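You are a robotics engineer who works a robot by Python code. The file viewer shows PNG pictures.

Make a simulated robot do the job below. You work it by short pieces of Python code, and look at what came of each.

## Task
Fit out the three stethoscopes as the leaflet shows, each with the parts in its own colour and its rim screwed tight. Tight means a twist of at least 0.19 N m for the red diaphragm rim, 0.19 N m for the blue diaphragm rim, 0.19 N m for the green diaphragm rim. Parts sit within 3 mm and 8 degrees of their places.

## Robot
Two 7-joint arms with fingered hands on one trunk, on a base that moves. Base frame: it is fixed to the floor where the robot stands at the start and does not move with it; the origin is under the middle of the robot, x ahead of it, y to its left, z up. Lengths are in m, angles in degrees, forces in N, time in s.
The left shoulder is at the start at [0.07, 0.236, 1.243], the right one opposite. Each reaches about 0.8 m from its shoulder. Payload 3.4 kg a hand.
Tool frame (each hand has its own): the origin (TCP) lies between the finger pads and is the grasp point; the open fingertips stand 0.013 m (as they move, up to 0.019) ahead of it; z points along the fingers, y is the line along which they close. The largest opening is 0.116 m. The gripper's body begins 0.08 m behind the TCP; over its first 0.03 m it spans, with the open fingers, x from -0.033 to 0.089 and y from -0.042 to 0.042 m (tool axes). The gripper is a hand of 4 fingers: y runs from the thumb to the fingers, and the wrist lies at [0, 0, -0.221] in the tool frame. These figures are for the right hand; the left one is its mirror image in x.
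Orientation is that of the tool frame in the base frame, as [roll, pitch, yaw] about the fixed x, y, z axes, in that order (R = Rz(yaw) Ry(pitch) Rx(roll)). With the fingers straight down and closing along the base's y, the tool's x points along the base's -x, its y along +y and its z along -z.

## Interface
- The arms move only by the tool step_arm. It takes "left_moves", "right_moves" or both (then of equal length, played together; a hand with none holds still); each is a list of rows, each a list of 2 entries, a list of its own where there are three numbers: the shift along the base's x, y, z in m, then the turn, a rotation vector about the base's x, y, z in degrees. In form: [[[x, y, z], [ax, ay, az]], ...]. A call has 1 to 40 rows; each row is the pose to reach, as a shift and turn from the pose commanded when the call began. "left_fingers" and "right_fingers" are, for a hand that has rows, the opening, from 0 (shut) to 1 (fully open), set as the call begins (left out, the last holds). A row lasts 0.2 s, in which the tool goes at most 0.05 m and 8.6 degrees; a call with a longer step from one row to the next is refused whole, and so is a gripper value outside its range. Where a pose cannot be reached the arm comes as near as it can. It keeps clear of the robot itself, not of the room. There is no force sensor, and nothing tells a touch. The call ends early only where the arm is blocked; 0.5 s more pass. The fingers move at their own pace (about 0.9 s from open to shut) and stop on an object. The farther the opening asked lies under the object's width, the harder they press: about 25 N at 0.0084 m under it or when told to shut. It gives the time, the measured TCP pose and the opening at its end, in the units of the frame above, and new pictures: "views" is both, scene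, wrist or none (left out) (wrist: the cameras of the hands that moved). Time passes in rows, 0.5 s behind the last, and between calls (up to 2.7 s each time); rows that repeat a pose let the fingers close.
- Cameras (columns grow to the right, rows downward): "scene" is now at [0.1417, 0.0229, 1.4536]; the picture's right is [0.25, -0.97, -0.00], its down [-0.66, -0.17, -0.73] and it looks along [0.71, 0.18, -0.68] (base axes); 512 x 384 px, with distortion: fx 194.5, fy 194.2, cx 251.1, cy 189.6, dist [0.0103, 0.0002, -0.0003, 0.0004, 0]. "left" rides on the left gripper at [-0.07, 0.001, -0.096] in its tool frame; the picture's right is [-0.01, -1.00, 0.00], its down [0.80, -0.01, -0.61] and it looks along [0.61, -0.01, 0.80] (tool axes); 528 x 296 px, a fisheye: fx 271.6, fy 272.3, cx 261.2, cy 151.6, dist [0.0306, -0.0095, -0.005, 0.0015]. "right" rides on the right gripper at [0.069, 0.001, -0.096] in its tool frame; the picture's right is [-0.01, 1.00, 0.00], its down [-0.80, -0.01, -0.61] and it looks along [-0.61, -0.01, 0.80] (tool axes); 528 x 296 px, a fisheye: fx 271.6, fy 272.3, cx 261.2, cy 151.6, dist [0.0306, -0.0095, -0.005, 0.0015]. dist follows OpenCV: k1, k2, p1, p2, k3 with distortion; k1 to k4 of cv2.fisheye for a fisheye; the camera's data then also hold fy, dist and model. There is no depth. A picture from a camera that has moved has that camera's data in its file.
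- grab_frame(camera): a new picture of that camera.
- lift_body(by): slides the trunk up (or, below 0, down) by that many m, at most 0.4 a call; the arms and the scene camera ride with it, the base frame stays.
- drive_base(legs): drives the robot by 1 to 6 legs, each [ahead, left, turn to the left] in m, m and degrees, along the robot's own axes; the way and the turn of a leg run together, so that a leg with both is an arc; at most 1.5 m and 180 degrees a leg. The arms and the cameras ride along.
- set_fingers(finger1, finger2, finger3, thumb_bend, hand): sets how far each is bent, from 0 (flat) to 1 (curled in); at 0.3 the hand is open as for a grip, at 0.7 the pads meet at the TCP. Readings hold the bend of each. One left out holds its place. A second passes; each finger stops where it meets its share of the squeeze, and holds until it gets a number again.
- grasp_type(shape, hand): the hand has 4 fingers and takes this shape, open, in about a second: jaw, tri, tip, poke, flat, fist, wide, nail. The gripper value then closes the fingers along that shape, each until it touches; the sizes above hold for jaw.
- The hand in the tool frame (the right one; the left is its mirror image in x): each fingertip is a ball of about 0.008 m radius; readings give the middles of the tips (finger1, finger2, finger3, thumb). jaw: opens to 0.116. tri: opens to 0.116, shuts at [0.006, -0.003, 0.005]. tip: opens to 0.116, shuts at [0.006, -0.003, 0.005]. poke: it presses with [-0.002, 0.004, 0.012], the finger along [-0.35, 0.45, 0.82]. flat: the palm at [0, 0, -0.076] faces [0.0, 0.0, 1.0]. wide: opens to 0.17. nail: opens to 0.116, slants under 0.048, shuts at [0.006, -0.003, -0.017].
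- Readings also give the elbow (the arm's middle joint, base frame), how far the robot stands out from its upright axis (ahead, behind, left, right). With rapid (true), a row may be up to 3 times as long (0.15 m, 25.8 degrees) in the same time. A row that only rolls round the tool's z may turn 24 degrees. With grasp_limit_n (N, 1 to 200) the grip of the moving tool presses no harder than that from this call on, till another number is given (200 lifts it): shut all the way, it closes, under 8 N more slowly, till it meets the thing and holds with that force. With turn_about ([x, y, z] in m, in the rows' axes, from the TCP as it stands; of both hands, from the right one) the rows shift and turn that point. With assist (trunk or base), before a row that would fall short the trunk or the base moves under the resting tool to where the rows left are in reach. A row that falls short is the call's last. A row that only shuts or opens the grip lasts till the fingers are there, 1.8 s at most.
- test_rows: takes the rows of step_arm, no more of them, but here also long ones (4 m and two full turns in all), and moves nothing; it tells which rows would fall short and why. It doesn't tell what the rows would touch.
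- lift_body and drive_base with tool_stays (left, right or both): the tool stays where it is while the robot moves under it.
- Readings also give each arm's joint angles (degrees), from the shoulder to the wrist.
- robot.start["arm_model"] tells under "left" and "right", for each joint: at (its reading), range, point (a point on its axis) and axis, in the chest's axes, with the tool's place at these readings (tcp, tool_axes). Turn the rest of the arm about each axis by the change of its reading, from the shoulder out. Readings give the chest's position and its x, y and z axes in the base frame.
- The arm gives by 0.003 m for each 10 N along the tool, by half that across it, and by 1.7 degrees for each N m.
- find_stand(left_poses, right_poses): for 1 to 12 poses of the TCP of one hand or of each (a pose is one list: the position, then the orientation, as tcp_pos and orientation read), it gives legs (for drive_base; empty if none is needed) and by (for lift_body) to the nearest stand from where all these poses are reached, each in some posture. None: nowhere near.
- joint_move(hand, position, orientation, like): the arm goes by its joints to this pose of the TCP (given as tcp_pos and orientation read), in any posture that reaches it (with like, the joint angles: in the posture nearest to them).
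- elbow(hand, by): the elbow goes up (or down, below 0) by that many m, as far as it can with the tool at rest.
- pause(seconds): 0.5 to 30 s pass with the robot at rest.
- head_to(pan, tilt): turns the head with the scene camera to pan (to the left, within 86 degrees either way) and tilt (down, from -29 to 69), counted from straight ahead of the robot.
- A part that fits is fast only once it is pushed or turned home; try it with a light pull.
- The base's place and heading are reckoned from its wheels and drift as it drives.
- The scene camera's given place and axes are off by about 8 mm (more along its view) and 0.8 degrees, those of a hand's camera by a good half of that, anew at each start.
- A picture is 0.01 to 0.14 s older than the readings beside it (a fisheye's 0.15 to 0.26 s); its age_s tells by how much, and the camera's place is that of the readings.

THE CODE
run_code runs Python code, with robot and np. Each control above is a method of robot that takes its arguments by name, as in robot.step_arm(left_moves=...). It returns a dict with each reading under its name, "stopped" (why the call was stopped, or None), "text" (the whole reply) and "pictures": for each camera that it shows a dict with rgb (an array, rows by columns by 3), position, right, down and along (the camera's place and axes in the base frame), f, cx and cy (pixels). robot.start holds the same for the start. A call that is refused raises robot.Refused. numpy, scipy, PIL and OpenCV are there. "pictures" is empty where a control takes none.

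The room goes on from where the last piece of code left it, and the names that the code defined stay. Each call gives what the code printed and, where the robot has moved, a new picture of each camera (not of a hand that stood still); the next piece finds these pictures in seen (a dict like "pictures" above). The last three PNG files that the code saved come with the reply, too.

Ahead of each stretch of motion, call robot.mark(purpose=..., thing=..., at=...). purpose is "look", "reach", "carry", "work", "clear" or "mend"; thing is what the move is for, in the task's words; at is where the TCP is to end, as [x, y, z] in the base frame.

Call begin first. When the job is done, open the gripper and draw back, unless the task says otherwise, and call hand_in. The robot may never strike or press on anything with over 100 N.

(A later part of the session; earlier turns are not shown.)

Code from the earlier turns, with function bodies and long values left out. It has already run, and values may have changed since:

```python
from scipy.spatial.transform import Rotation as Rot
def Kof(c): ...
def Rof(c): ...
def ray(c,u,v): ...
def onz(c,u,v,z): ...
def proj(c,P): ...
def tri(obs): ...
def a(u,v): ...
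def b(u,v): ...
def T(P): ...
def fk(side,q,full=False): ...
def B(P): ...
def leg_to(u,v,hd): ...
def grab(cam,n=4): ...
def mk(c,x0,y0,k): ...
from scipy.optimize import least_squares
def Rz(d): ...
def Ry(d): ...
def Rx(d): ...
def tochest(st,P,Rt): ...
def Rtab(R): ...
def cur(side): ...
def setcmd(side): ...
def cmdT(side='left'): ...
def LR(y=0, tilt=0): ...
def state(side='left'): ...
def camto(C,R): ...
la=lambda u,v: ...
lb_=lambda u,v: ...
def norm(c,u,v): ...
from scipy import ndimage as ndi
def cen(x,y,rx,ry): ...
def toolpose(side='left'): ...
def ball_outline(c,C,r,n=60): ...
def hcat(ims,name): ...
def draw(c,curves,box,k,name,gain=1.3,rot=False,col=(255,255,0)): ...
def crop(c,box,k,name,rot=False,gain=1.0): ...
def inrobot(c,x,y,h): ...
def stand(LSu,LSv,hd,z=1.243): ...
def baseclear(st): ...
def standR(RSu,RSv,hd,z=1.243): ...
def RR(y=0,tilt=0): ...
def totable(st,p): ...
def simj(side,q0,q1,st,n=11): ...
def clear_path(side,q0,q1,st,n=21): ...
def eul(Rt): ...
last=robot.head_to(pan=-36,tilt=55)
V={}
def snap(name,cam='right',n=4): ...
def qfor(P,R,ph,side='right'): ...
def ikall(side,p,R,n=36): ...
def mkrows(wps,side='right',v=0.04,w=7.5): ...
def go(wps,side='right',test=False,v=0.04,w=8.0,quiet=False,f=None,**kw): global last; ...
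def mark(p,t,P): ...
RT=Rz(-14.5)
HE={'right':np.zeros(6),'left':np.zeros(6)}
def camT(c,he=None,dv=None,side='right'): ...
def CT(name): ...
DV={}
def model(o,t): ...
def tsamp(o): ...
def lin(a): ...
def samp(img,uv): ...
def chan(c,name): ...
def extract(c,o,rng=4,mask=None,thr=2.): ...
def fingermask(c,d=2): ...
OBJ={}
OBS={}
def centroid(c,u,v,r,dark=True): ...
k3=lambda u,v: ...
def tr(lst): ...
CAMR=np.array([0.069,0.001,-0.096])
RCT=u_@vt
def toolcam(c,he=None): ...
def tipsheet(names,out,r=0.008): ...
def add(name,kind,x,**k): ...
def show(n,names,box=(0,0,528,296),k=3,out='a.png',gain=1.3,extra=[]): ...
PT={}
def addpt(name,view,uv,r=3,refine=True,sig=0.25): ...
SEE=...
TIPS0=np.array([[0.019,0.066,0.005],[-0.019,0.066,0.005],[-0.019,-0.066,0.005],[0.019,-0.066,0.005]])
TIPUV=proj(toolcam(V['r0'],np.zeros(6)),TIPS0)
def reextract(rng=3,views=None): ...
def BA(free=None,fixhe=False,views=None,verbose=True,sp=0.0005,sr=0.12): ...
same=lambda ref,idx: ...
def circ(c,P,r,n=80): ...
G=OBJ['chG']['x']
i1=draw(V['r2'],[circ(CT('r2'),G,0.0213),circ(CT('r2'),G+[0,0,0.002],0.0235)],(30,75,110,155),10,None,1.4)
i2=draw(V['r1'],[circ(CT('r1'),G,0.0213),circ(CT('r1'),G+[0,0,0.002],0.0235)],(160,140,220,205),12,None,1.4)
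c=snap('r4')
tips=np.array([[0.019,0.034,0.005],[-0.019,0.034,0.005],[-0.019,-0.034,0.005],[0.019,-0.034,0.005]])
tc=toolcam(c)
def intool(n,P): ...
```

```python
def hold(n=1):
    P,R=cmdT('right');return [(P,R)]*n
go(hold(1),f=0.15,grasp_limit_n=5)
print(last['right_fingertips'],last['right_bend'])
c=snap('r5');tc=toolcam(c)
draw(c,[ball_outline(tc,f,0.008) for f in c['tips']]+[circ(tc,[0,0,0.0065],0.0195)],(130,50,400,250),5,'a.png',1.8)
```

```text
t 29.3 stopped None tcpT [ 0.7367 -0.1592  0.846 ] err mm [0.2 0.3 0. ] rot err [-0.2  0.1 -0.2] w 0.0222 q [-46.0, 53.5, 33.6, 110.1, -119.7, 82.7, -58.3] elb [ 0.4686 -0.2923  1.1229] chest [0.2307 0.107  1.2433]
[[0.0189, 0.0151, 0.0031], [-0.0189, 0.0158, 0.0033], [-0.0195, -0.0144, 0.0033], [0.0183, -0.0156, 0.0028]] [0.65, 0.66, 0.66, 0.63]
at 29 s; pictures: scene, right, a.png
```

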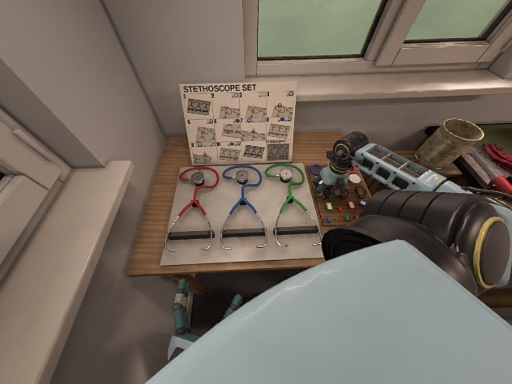

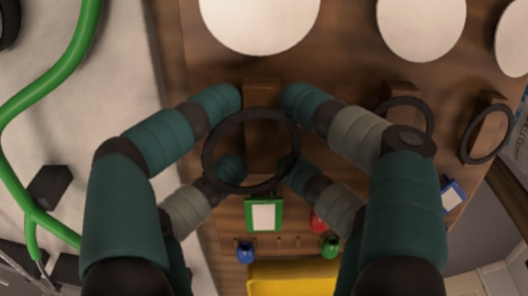

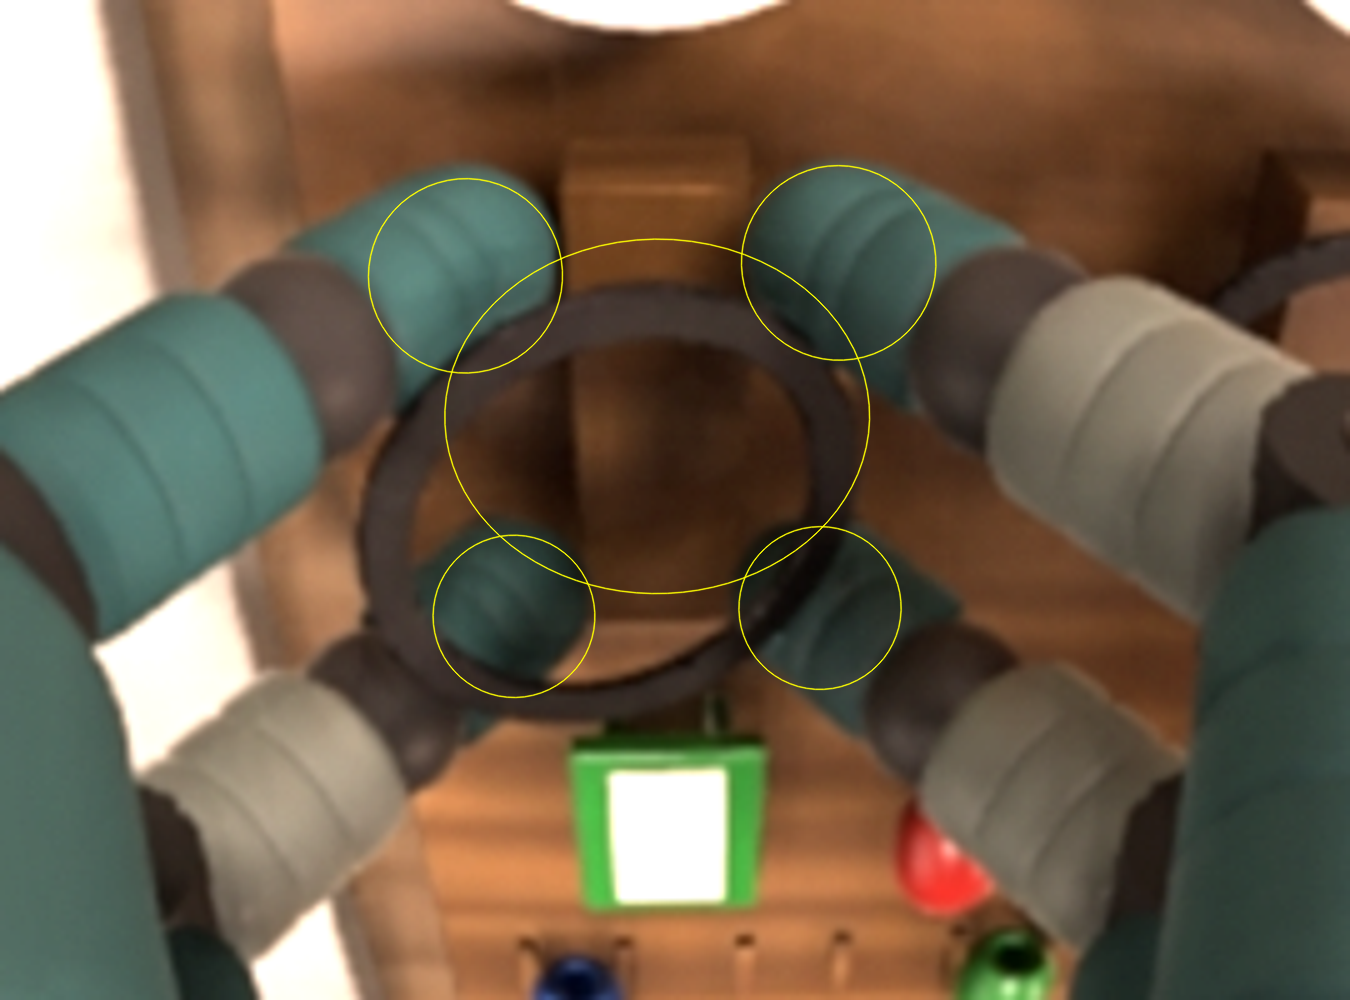

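```python
k5=lambda u,v:(130+(u+.5)/5-.5,50+(v+.5)/5-.5)
pp=np.array([k5(*p) for p in [(650,312),(760,335),(830,430),(820,530),(770,615),(680,680),(570,702),(460,675),(392,590),(395,490),(450,400),(540,338)]])
def fitring(tc,pp,r,x0):
    def res(x):
        R=Rot.from_rotvec([x[3],x[4],0]).as_matrix();t=np.linspace(0,2*np.pi,720)
        uv=proj(tc,x[:3]+np.stack([r*np.cos(t),r*np.sin(t),0*t],1)@R.T)
        return np.linalg.norm(uv[None]-pp[:,None],axis=2).min(1)
    so=least_squares(res,x0,diff_step=None,x_scale=[1e-3]*3+[.05]*2);return so.x,np.sqrt((so.fun**2).mean())
x,e=fitring(tc,pp,0.0195,np.array([0,-0.004,-0.005,0.2,0.0]));print(x[:3],np.degrees(x[3:]),e)
# BA with free intrinsics
import copy
keep=(copy.deepcopy({k:v['x'] for k,v in OBJ.items()}),copy.deepcopy(HE),copy.deepcopy(DV))
for n in ['r0','r1','r2','r3','r4','r5']:
    c=V[n];pc,Rc=c['cmd'];Rt=Rof(c).T@RCT;pt=c['position']-Rt@CAMR
    print(n,'cam-implied vs cmd',np.round(RT@(pt-pc)*1e3,1),np.round(RT@Rot.from_matrix(Rt@Rc.T).as_rotvec(degrees=True),2),' read vs cmd',np.round(RT@(c['read'][0]-pc)*1e3,1),np.round(RT@Rot.from_matrix(c['read'][1]@Rc.T).as_rotvec(degrees=True),2))
print(robot.test_rows(right_moves=[[[0,0,0],[0,0,0]]])['text'])
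```

```text
[ 0.0004 -0.0031 -0.0077] [18.3713 -1.7965] 0.30144230265853394
r0 cam-implied vs cmd [ 0.7 -0.4  1.6] [ 0.18 -0.06  0.05]  read vs cmd [0. 0. 0.] [0. 0. 0.]
r1 cam-implied vs cmd [ 0.7 -1.4  0.2] [-0.02 -0.04 -0.09]  read vs cmd [-1.  -0.9  0.1] [-0.  -0.  -0.2]
r2 cam-implied vs cmd [ 1.2 -0.2  0.6] [0.45 0.08 0.31]  read vs cmd [ 0.1  0.7 -0.1] [0.39 0.21 0.3 ]
r3 cam-implied vs cmd [ 0.4 -0.3 -0.2] [-0.28  0.25  0.06]  read vs cmd [-0.3 -0.  -0.5] [-0.3  0.2 -0.1]
r4 cam-implied vs cmd [ 0.1  0.7 -1.1] [-0.17  0.24 -0.14]  read vs cmd [ 0.3  0.3 -0.3] [-0.3  0.2 -0.2]
r5 cam-implied vs cmd [-0.   0.7 -0.8] [-0.15  0.18 -0.14]  read vs cmd [0.2 0.3 0. ] [-0.2  0.1 -0.2]
every row is in reach
right fingertips at the last pose, as now bent (base frame): [[0.775, 0.02, 0.843], [0.738, 0.011, 0.843], [0.73, 0.04, 0.843], [0.767, 0.05, 0.843]]
at 29 s; pictures: scene
```

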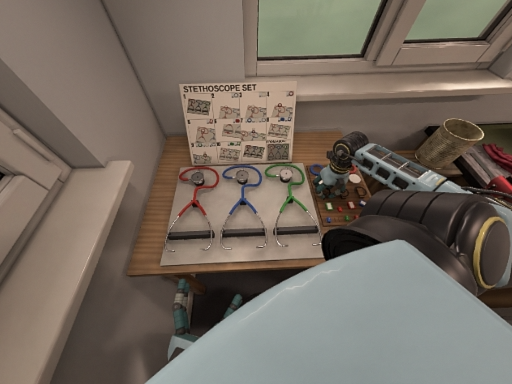

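```python
mark("mend","gasket for the red stethoscope",cmdT('right')[0])
go(hold(2),f=0.0335/0.116)
print(last['right_fingertips'],last['right_bend'])
c=snap('r6');tc=toolcam(c)
draw(c,[ball_outline(tc,f,0.008) for f in c['tips']]+[circ(tc,[0,0,0.0065],0.0195)],(130,50,400,250),5,'a.png',1.8)
```

```text
t 30.4 stopped None tcpT [ 0.7367 -0.159   0.846 ] err mm [0.2 0.5 0. ] rot err [-0.2  0.1 -0.2] w 0.0342 q [-46.0, 53.5, 33.6, 110.1, -119.7, 82.7, -58.3] elb [ 0.4686 -0.2923  1.1229] chest [0.2308 0.1072 1.2433]
[[0.0189, 0.0244, 0.0037], [-0.0187, 0.0254, 0.0046], [-0.0194, -0.0239, 0.0042], [0.0185, -0.0252, 0.0035]] [0.59, 0.59, 0.59, 0.58]
at 30 s; pictures: scene, right, a.png
```

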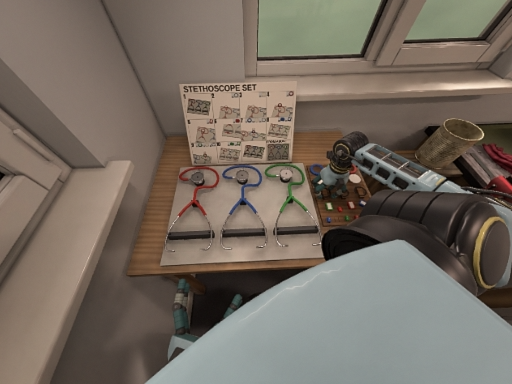

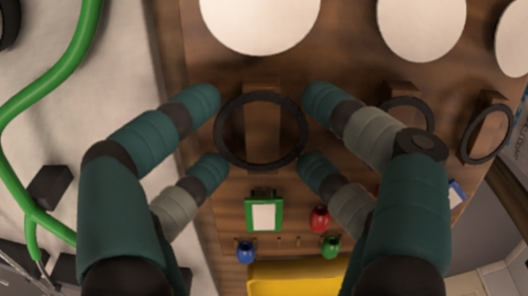

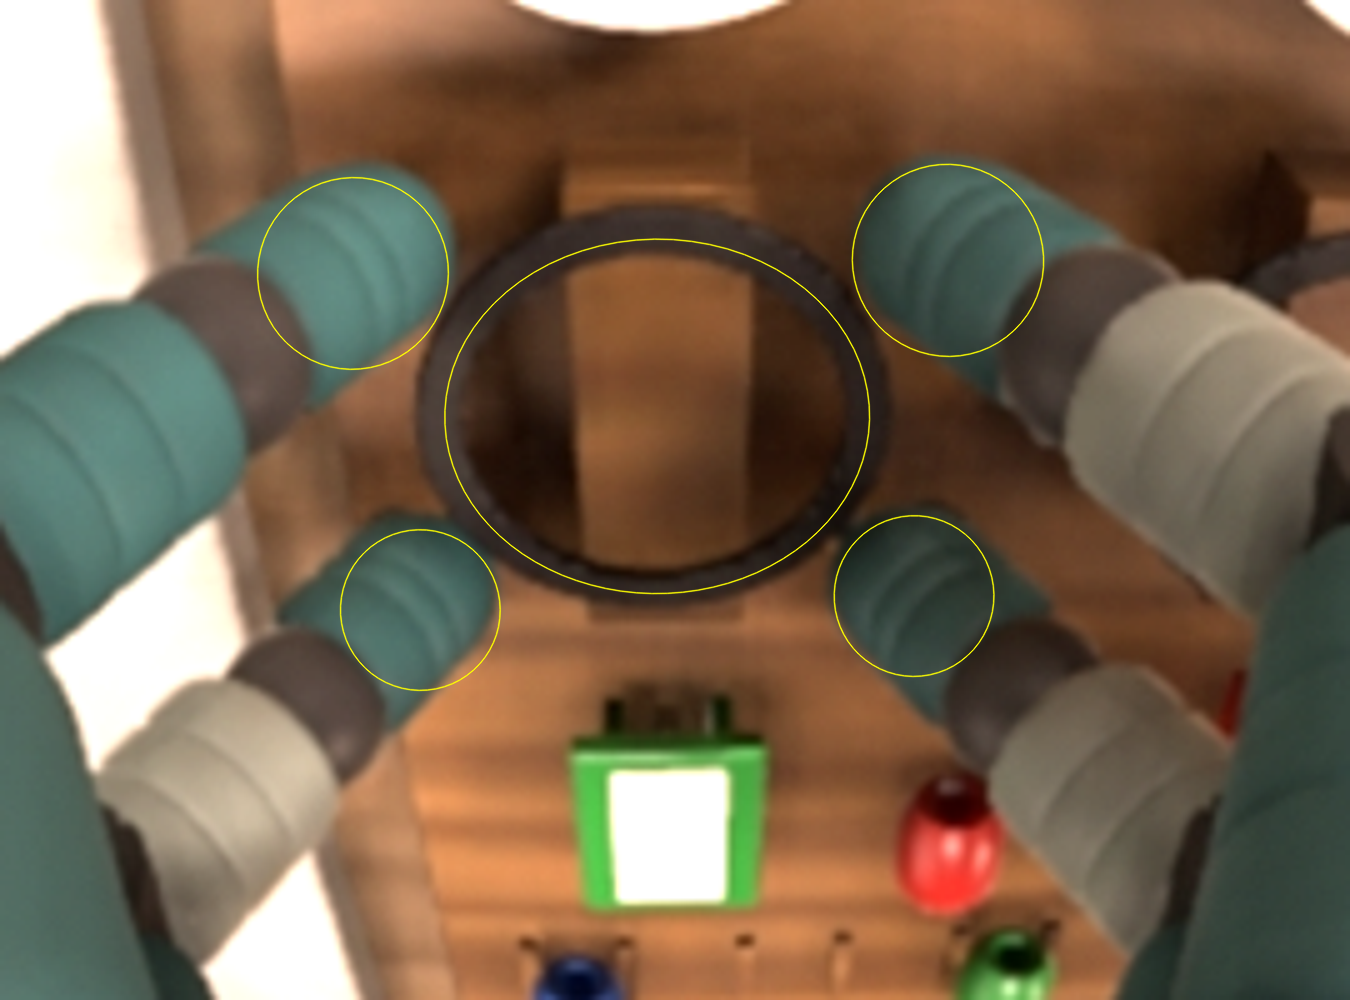

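```python
go([((0.738,-0.1592,0.8475),RR(0))],f=0.0255/0.116,grasp_limit_n=3)
print(last['right_fingertips'],last['right_bend'])
c=snap('r7');tc=toolcam(c)
draw(c,[ball_outline(tc,f,0.008) for f in c['tips']]+[circ(tc,[0,0,0.008],0.0195)],(130,50,400,250),5,'a.png',1.8)
```

```text
t 31.2 stopped None tcpT [ 0.7372 -0.1583  0.848 ] err mm [-0.8  0.9  0.5] rot err [-0.2  0.2 -0.2] w 0.0312 q [-45.8, 53.7, 33.6, 110.0, -119.5, 82.9, -58.3] elb [ 0.4708 -0.2882  1.1222] chest [0.2309 0.1072 1.2433]
[[0.0195, 0.0221, 0.0036], [-0.0184, 0.0207, 0.0039], [-0.019, -0.0212, 0.0036], [0.0186, -0.0223, 0.0039]] [0.61, 0.61, 0.61, 0.59]
at 31 s; pictures: scene, right, a.png
```

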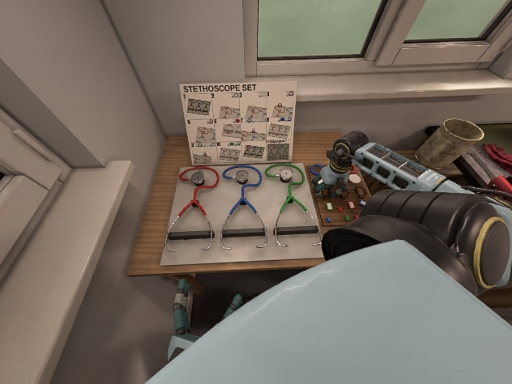

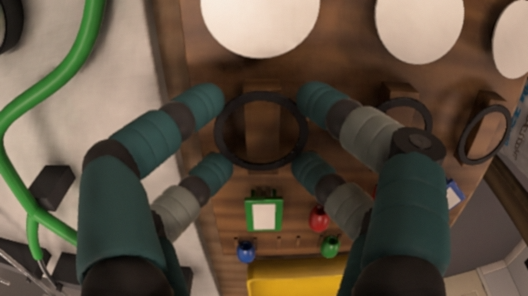

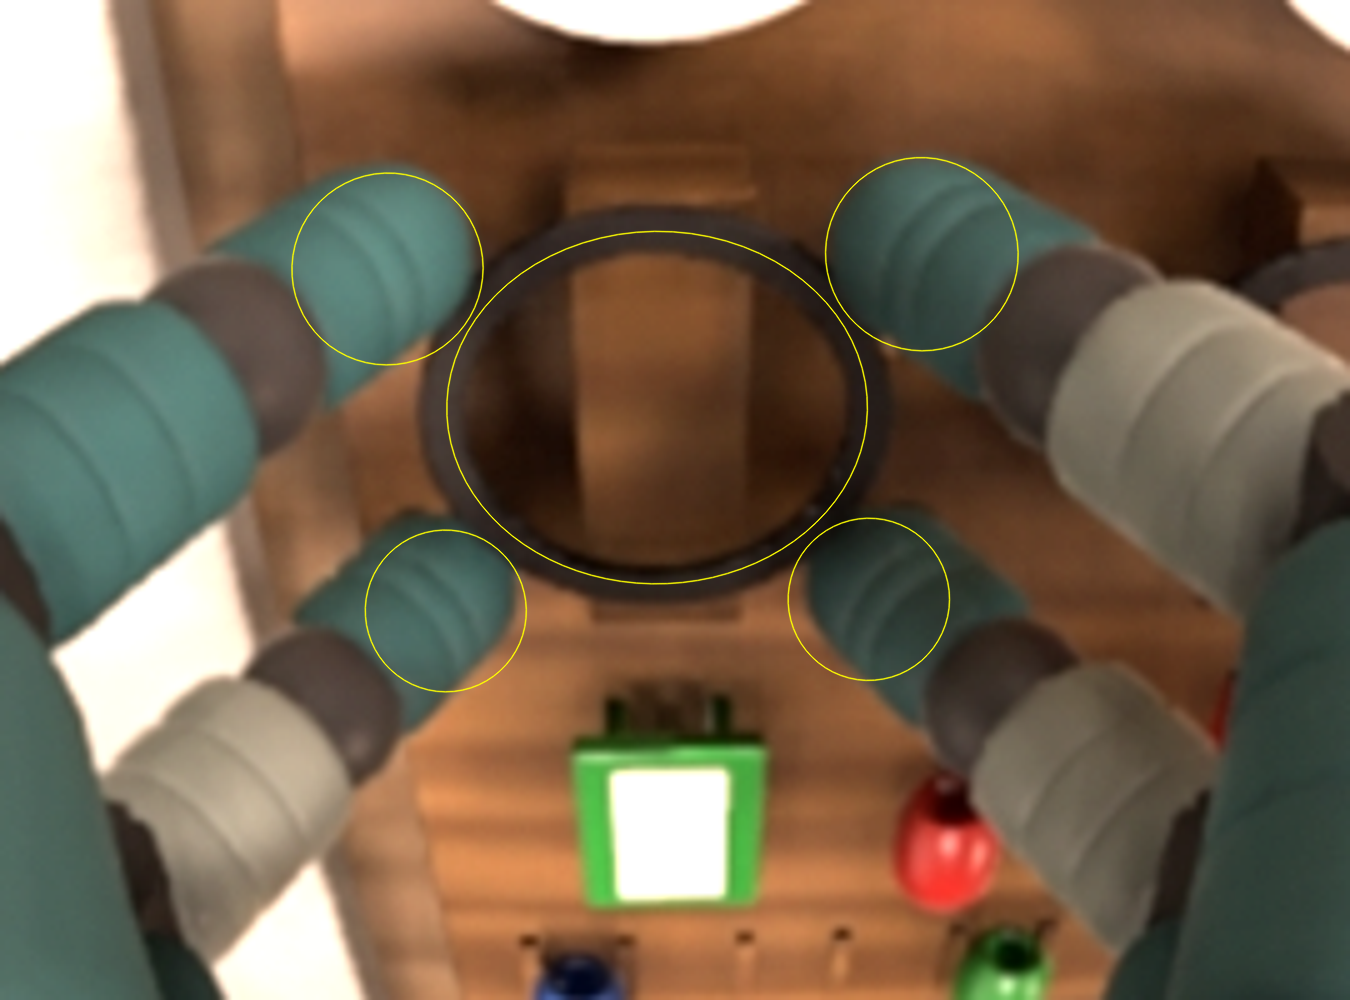

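```python
mark("carry","gasket for the red stethoscope",(0.812,0.31,0.875))
go([((0.738,-0.1592,0.8635),RR(0),0.008),((0.742,-0.14,0.905),RR(0),0.025)])
print(last['right_fingertips'],last['right_bend'])
c=snap('r8');tc=toolcam(c)
draw(c,[ball_outline(tc,f,0.008) for f in c['tips']]+[circ(tc,[0,0,0.008],0.0195)],(130,50,400,250),5,'a.png',1.8)
```

```text
t 32.5 stopped None tcpT [ 0.7419 -0.1407  0.9039] err mm [-0.1 -0.7 -1.1] rot err [-0.2  0.  -0.3] w 0.0295 q [-45.6, 55.9, 40.6, 116.3, -115.4, 91.7, -54.2] elb [ 0.4787 -0.2923  1.1325] chest [0.2308 0.1074 1.2433]
[[0.0187, 0.021, 0.0039], [-0.0184, 0.0207, 0.0039], [-0.019, -0.0212, 0.0036], [0.0186, -0.0223, 0.0039]] [0.61, 0.61, 0.61, 0.6]
at 32 s; pictures: scene, right, a.png
```

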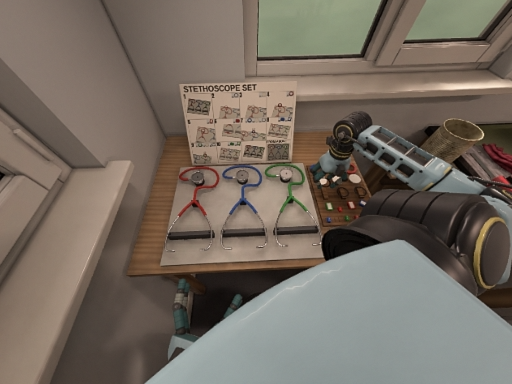

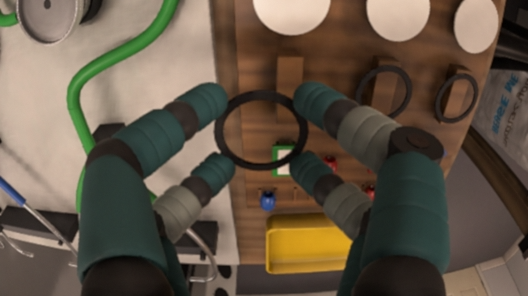

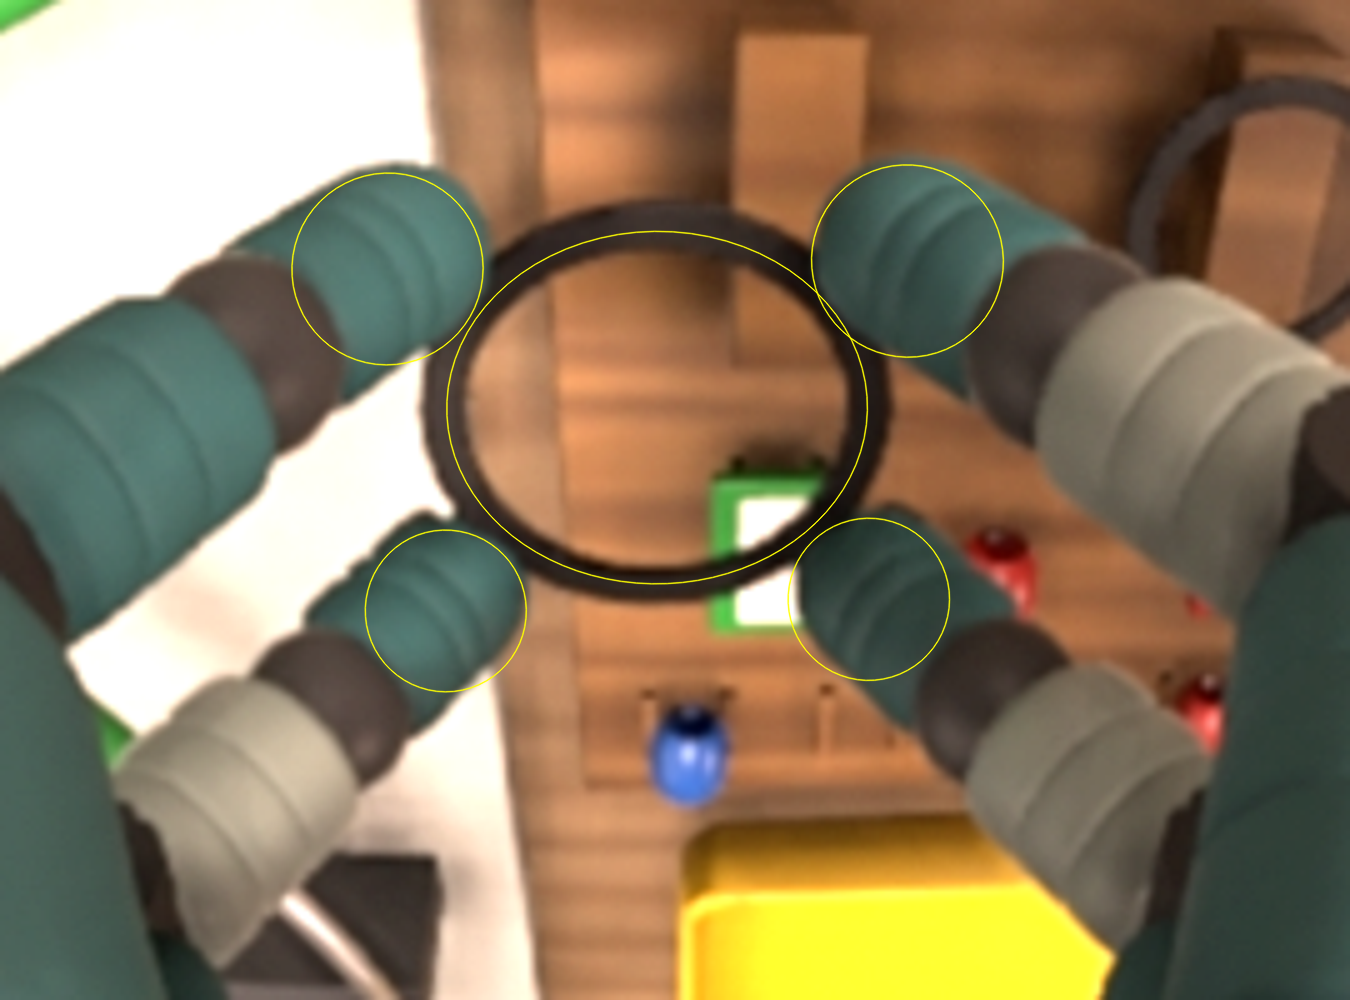

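```python
go([((0.746,-0.12,0.915),RR(0),0.025),((0.805,0.28,0.915),RR(0),0.04),((0.8116,0.311,0.905),RR(0),0.02)])
c=snap('r9');tc=toolcam(c)
show('r9',['chR'],extra=[circ(tc,[0,0,0.008],0.0195)],box=(130,10,400,230),k=5,gain=1.3)
```

```text
t 36.5 stopped None tcpT [0.8109 0.3122 0.9052] err mm [-0.7  1.2  0.2] rot err [ 0.1  0.2 -0.1] w 0.0245 q [59.1, 10.9, -46.6, 51.3, -136.1, 95.1, -30.5] elb [0.6392 0.0549 1.1213] chest [0.2323 0.1101 1.2439]
at 36 s; pictures: scene, right, a.png
```

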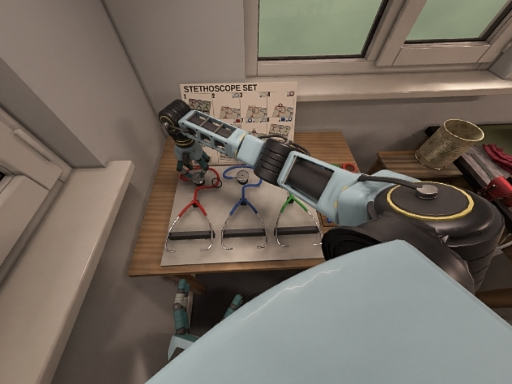

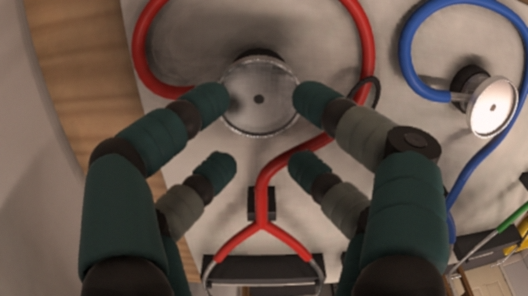

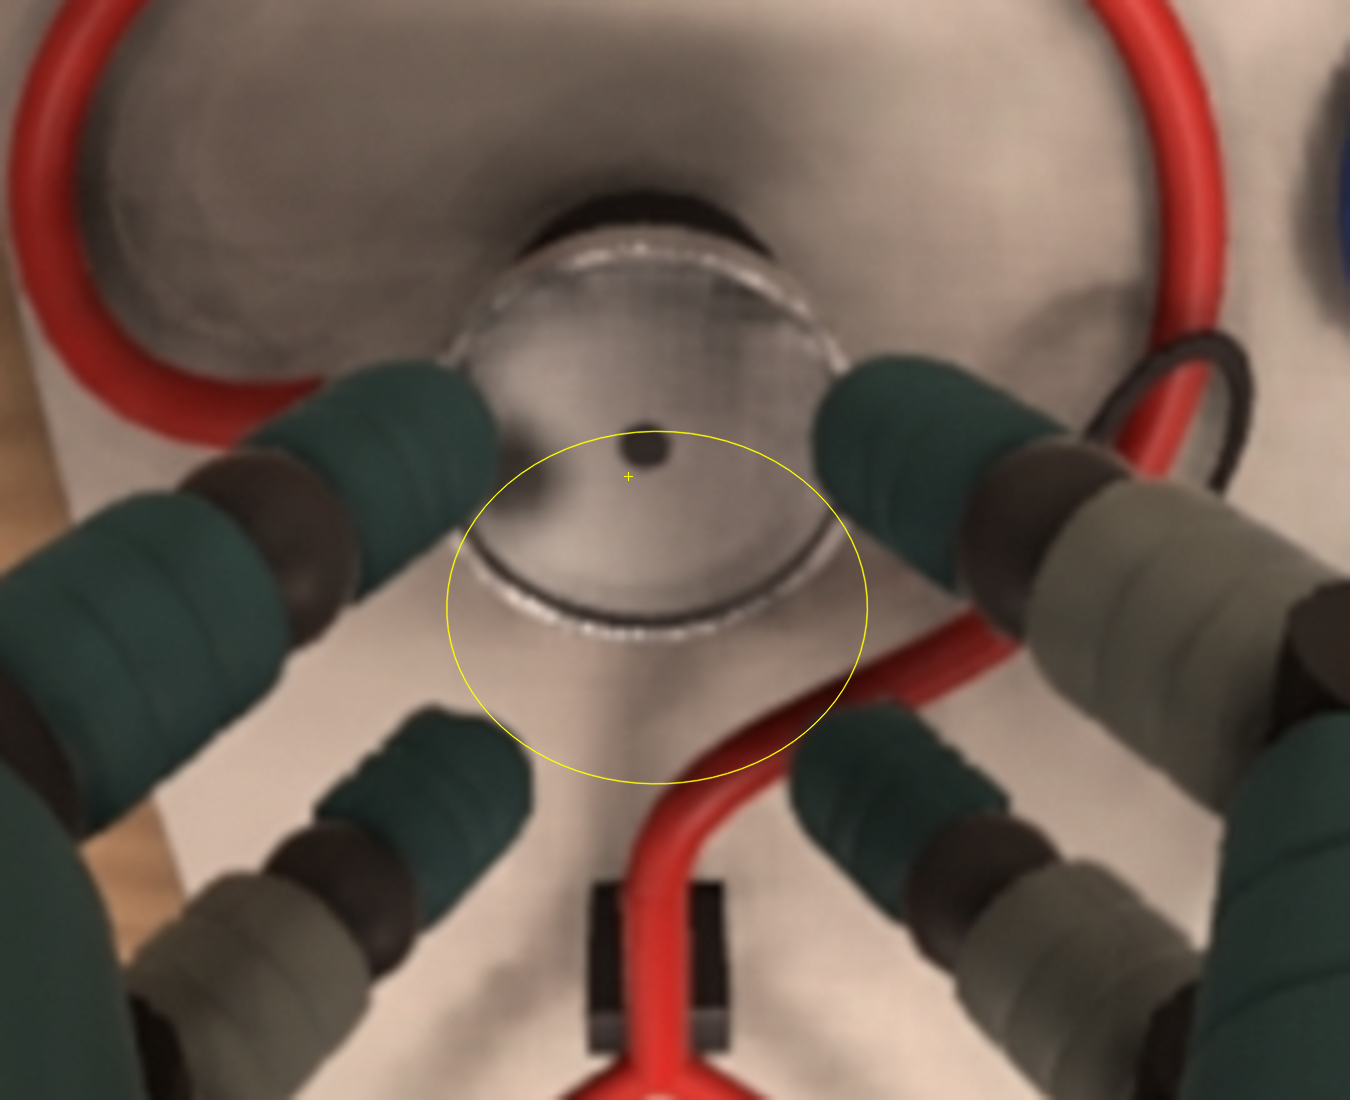

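```python
L4=snap('l1','left',6);S4=snap('s1','scene',6)
i1=crop(V['r9'],(320,50,420,150),8,None,gain=1.6);i2=crop(L4,(110,20,230,90),7,None,gain=1.8)
hcat([i1,i2],'a.png')
crop(S4,(170,150,260,230),12,'b.png',gain=1.4)
addpt('chR','r9',(130+645/5,10+446/5),6);addpt('chB','r9',(492.5,106.5),4)
BA(sr=0.2)
```

```text
HE mm/deg [-0.5  -0.35 -0.29] [-0.13  0.06  0.42] sd [0.46 0.48 0.63] [0.15 0.12 0.11] left [-0.  0.  0.] [0. 0. 0.]
  r0 [ 0.26 -0.11 -0.43] [-0.07  0.04  0.17]
  r1 [-0.17 -0.32  0.12] [-0.09  0.06  0.12]
  r2 [-0.4  -0.08 -0.13] [-0.18  0.17 -0.71]
  r3 [ 0.22  0.38 -0.38] [ 0.24 -0.18  0.1 ]
  r4 [ 0.33 -0.25  0.56] [-0.07  0.15  0.14]
  r9 [-0.25  0.38  0.27] [ 0.06  0.14 -0.1 ]
  chB [0.8138 0.1446 0.8651] sd [0.6 0.6 0.9] {'r0': (2, 0.13), 'r1': (2, 0.1), 'r2': (2, 0.15), 'r9': (2, 0.03)}
  chG [ 0.8142 -0.0234  0.865 ] sd [0.5 0.5 0.8] {'r0': (2, 0.04), 'r1': (2, 0.05), 'r2': (2, 0.03)}
  chR [0.8142 0.3126 0.865 ] sd [0.8 0.6 0.8] {'r0': (2, 0.17), 'r9': (2, 0.05)}
  diaL [ 0.7968 -0.1593  0.8392  0.0222] sd [0.5 0.5 0.8] {'r0': (48, 0.18), 'r1': (48, 0.11), 'r2': (31, 0.16), 'r3': (21, 0.14)}
  diaM [ 0.797  -0.2255  0.8392  0.0222] sd [0.6 0.6 0.8] {'r0': (35, 0.18), 'r1': (20, 0.08), 'r3': (23, 0.1)}
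  diaR [ 0.7972 -0.2917  0.8392  0.0222] sd [0.7 0.8 0.8] {'r3': (32, 0.14)}
  gasL [ 0.7359 -0.1595  0.8392  0.0195] sd [0.5 0.5 0.8] {'r1': (35, 0.12), 'r2': (41, 0.21), 'r3': (37, 0.18), 'r4': (30, 0.38)}
  gasM [ 0.7368 -0.2255  0.8392  0.0195] sd [0.6 0.5 0.8] {'r2': (32, 0.19)}
  gasR [ 0.737  -0.2916  0.8392  0.0195] sd [0.7 0.8 0.8] {'r2': (6, 0.13), 'r3': (31, 0.08)}
  tagB [ 0.6851 -0.2861  0.8402  0.8837  0.0123  0.0067] sd [0.7 0.7 0.9] {'r2': (28, 0.07)}
  tagG [ 0.6796 -0.1595  0.8402 -0.0006  0.0124  0.0067] sd [0.6 0.5 0.9] {'r1': (28, 0.67), 'r2': (28, 0.13), 'r3': (28, 0.17), 'r4': (28, 0.09)}
  tagR [ 0.6809 -0.2393  0.8402  0.0399  0.0124  0.0067] sd [0.7 0.6 0.9] {'r2': (28, 0.09)}
at 36 s; pictures: a.png, b.png
```

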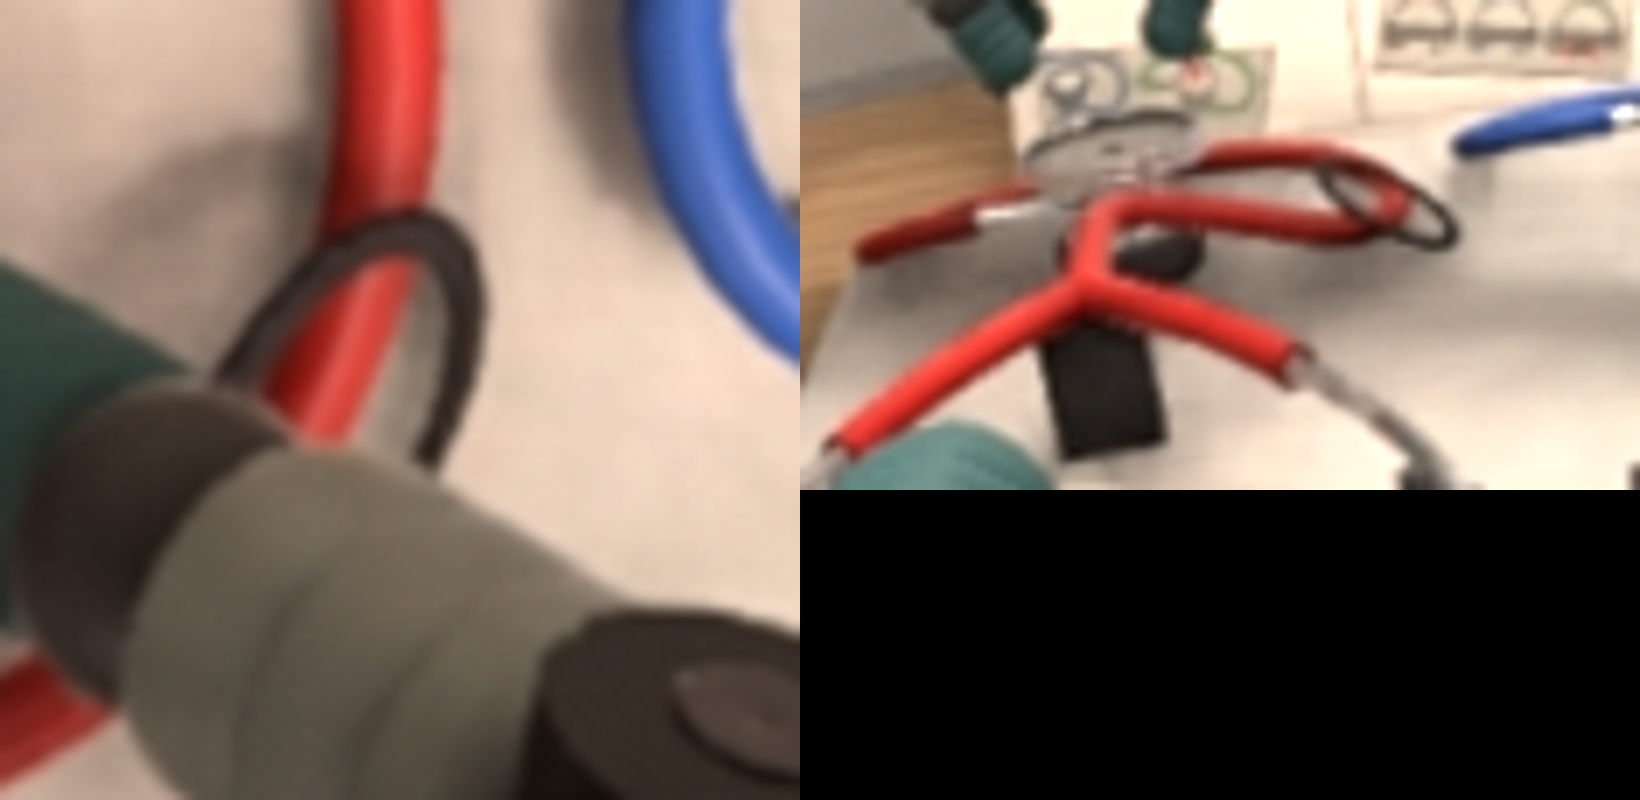

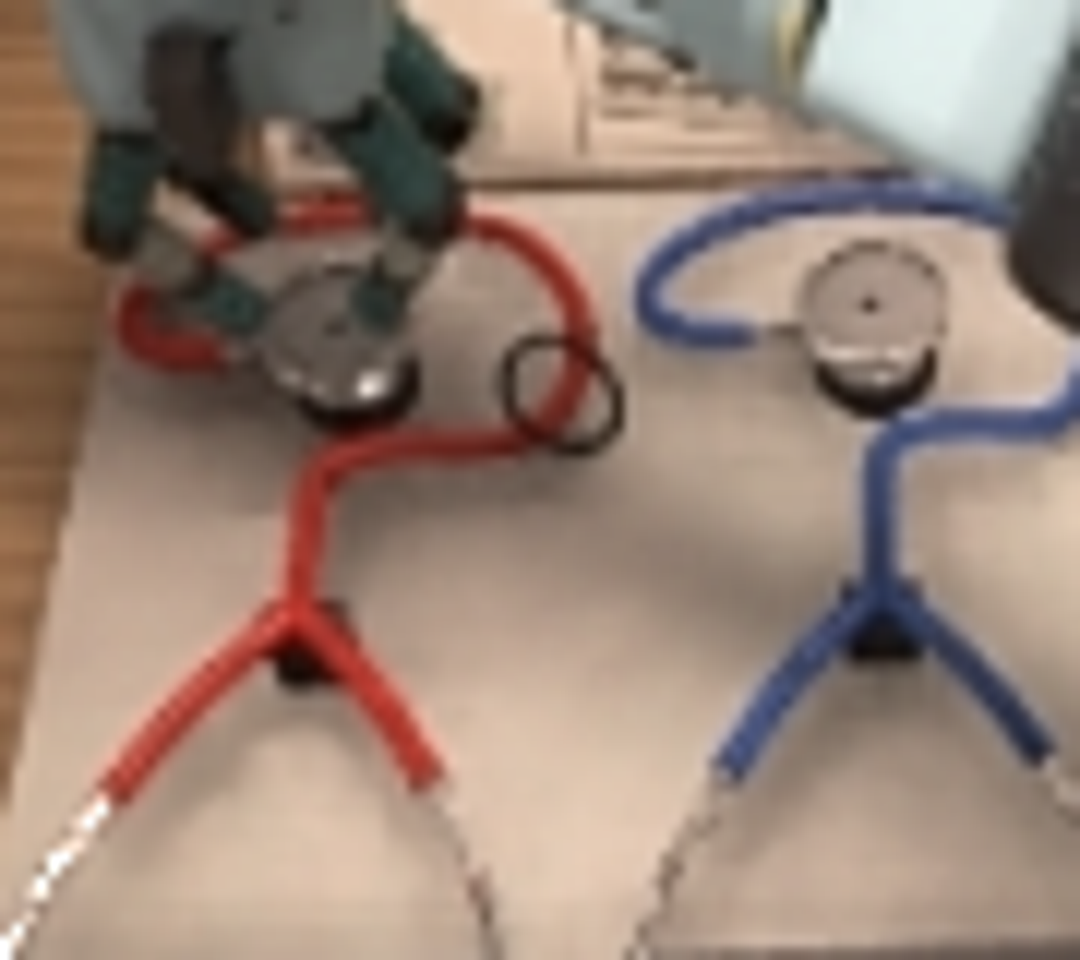

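```python
mark("mend","gasket for the red stethoscope",(0.80,0.24,0.89))
go([((0.79,0.243,0.895),RR(0),0.03)],f=0.6)
c=snap('r10');crop(c,(130,10,400,230),5,'a.png',gain=1.3)
```

```text
t 37.6 stopped None tcpT [0.7892 0.2441 0.8941] err mm [-0.8  1.1 -0.9] rot err [ 0.2  0.1 -0.1] w 0.0703 q [46.2, 24.6, -42.6, 76.7, -134.5, 100.4, -25.8] elb [ 0.6393 -0.0206  1.0814] chest [0.2322 0.1097 1.2439]
at 38 s; pictures: scene, right, a.png
```

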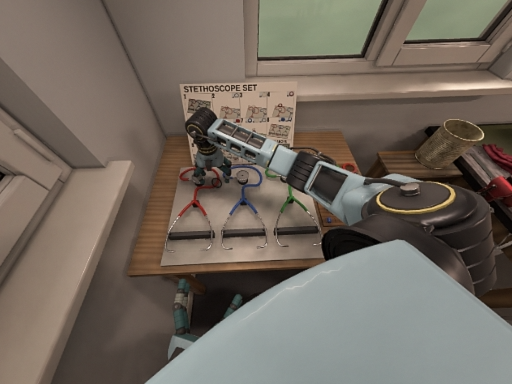

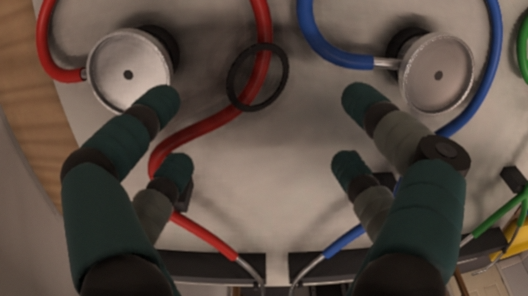

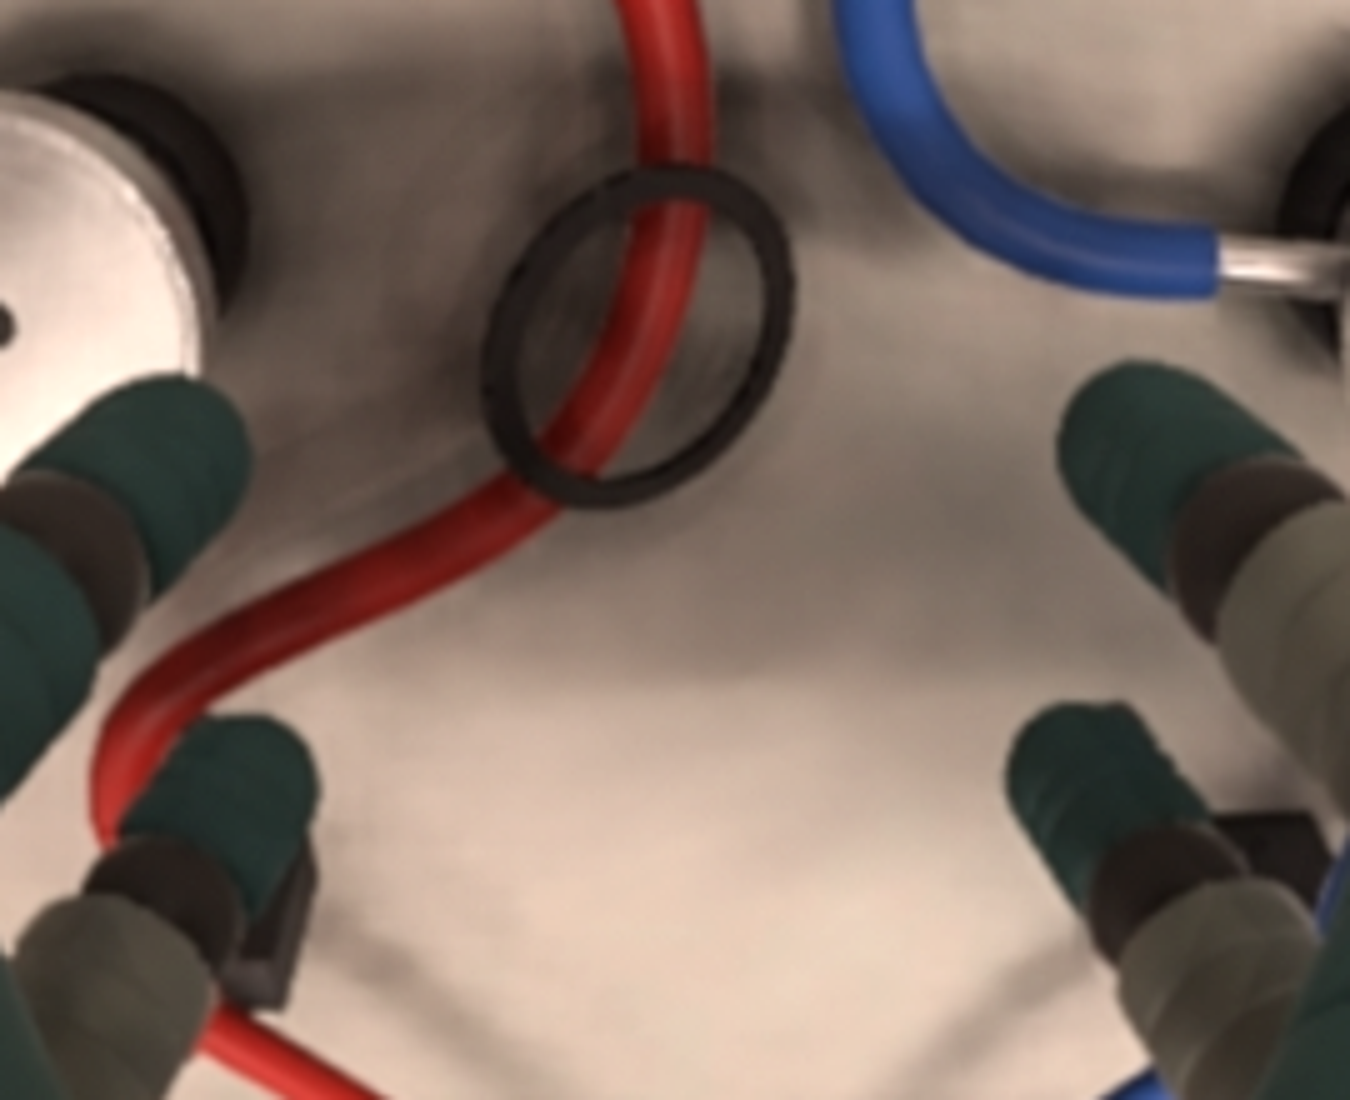

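```python
addpt('chR','r10',(128,75),6);addpt('chB','r10',(439,75),5);BA(sr=0.2,verbose=False)
print([OBJ[n]['x'] for n in('chR','chB','chG')],DV['r10'],HE['right'])
k5b=lambda u,v:(130+(u+.5)/5-.5,10+(v+.5)/5-.5)
pa=np.array([k5b(*p) for p in [(680,182),(745,205),(778,270),(765,370),(715,445),(650,485),(590,492),(530,460),(500,390),(510,310),(555,235),(615,192)]])
pb=np.array([(320+(u+.5)/8-.5,50+(v+.5)/8-.5) for u,v in [(245,365),(300,285),(360,240),(420,228),(455,260),(466,320),(455,400),(432,455)]])
def fitring2(obs,r,x0):
    def res(x):
        R=Rot.from_rotvec([x[3],x[4],0]).as_matrix();t=np.linspace(0,2*np.pi,1500);X=x[:3]+np.stack([r*np.cos(t),r*np.sin(t),0*t],1)@R.T
        return np.concatenate([np.linalg.norm(proj(c,X)[None]-pp[:,None],axis=2).min(1) for c,pp in obs])
    so=least_squares(res,x0,x_scale=[1e-3]*3+[.05]*2,diff_step=None);return so.x,np.sqrt((so.fun**2).mean())
x,e=fitring2([(CT('r10'),pa),(CT('r9'),pb)],0.0195,np.array([0.795,0.245,0.835,0.35,-0.15]));print(x[:3],np.degrees(x[3:]),e)
ringx=x;nrm=Rot.from_rotvec([x[3],x[4],0]).as_matrix()[:,2];print('normal',nrm,'tilt',np.degrees(np.arccos(nrm[2])),'low edge z',x[2]-0.0215*np.hypot(*nrm[:2]))
# tube centre line: red mask ridge, stereo r9/r10
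def ridge(c,col='r'):
    a=c['rgbf'];m=a[...,0]>1.9*a[...,1] if col=='r' else None
    d=ndi.distance_transform_edt(np.kron(m,np.ones((4,4))))/4;return d
d9=ridge(V['r9']);d10=ridge(V['r10']);d1=ridge(V['r0'])
for p in [(650,20),(675,120),(665,270),(620,380),(570,455),(500,515),(400,575),(300,620),(200,680),(130,760)]:
    best=[]
    for z in np.arange(0.82,0.875,0.0005):
        P=onz(CT('r10'),*k5b(*p),z);uv=proj(CT('r9'),P)[0];u0=proj(CT('r0'),P)[0]
        best.append((ndi.map_coordinates(d9,[[uv[1]*4+1.5],[uv[0]*4+1.5]],order=1)[0]/7+ndi.map_coordinates(d1,[[u0[1]*4+1.5],[u0[0]*4+1.5]],order=1)[0]/2.5,P))
    b_=max(best,key=lambda t:t[0]);print(p,round(b_[0],2),b_[1])
print('plate corner',tr([('r1',k3(1304,178)),('r2',k3(977,700))]))
```

```text
[array([0.8148, 0.3127, 0.8648]), array([0.8142, 0.1447, 0.8647]), array([ 0.8143, -0.0235,  0.8648])] [-0.0004 -0.0001  0.0002 -0.001   0.0027  0.0013] [-0.0004 -0.0003 -0.0002 -0.0022  0.0006  0.008 ]
[0.8001 0.2443 0.8441] [34.3992 -3.2228] 0.2793969927124156
normal [-0.0529 -0.5647  0.8236] tilt 34.549872187018764 low edge z 0.8318905073927327
(650, 20) 1.42 [0.8363 0.2435 0.839 ]
(675, 120) 1.6 [0.8241 0.2409 0.8355]
(665, 270) 1.41 [0.8068 0.2423 0.8385]
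(620, 380) 0.81 [0.7935 0.2478 0.84  ]
(570, 455) 1.0 [0.7845 0.2542 0.842 ]
(500, 515) 1.0 [0.7786 0.2629 0.846 ]
(400, 575) 1.74 [0.7738 0.275  0.8515]
(300, 620) 0.94 [0.7709 0.2871 0.8565]
(200, 680) 1.62 [0.7666 0.2993 0.8625]
(130, 760) 1.81 [0.7205 0.3338 0.8215]
plate corner (array([ 0.5058, -0.1102,  0.8277]), [[0.0, -0.2], [-0.2, 0.1]])
at 38 s; pictures: none, as the robot has not moved
```

```python
last=robot.grasp_type(shape='tip',hand='right');print(last['right_fingertips'],last['right_bend'])
Rg=RR(15);pin=np.array([0.7975,0.2598,0.852]);off=np.array([0.006,-0.003,0.007])
Pg=pin-Rg@off
go([(Pg+[0,0,0.026],Rg)]*1,f=0.010/0.116,v=0.01,w=4)
print(last['right_fingertips'],last['right_bend'])
c=snap('r11');tc=toolcam(c)
def ring3(c,x,r=0.0195):
    R=Rot.from_rotvec([x[3],x[4],0]).as_matrix();t=np.linspace(0,2*np.pi,90);return proj(c,x[:3]+np.stack([r*np.cos(t),r*np.sin(t),0*t],1)@R.T)
draw(c,[ball_outline(tc,f,0.008) for f in c['tips']]+[ring3(CT('r11'),ringx)],(130,30,400,250),5,'a.png',1.5)
```

```text
[[0.0175, 0.0655, 0.0047], [-0.0184, 0.0651, 0.0051], [-0.0195, -0.065, 0.0051], [0.0185, -0.0657, 0.0046]] [0.3, 0.31, 0.31, 0.26]
t 39.9 stopped None tcpT [0.7926 0.2543 0.8842] err mm [ 0.1 -1.  -0.8] rot err [0.1  0.03 0.  ] w 0.0297 q [48.7, 23.5, -46.5, 72.3, -132.9, 97.2, -40.5] elb [ 0.6424 -0.0094  1.0878] chest [0.2322 0.1097 1.2439]
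[[0.0187, 0.0257, 0.0047], [-0.0188, 0.0241, 0.0055], [-0.0203, -0.0252, 0.0048], [0.0191, -0.0222, 0.0046]] [0.58, 0.59, 0.58, 0.6]
at 40 s; pictures: scene, right, a.png
```

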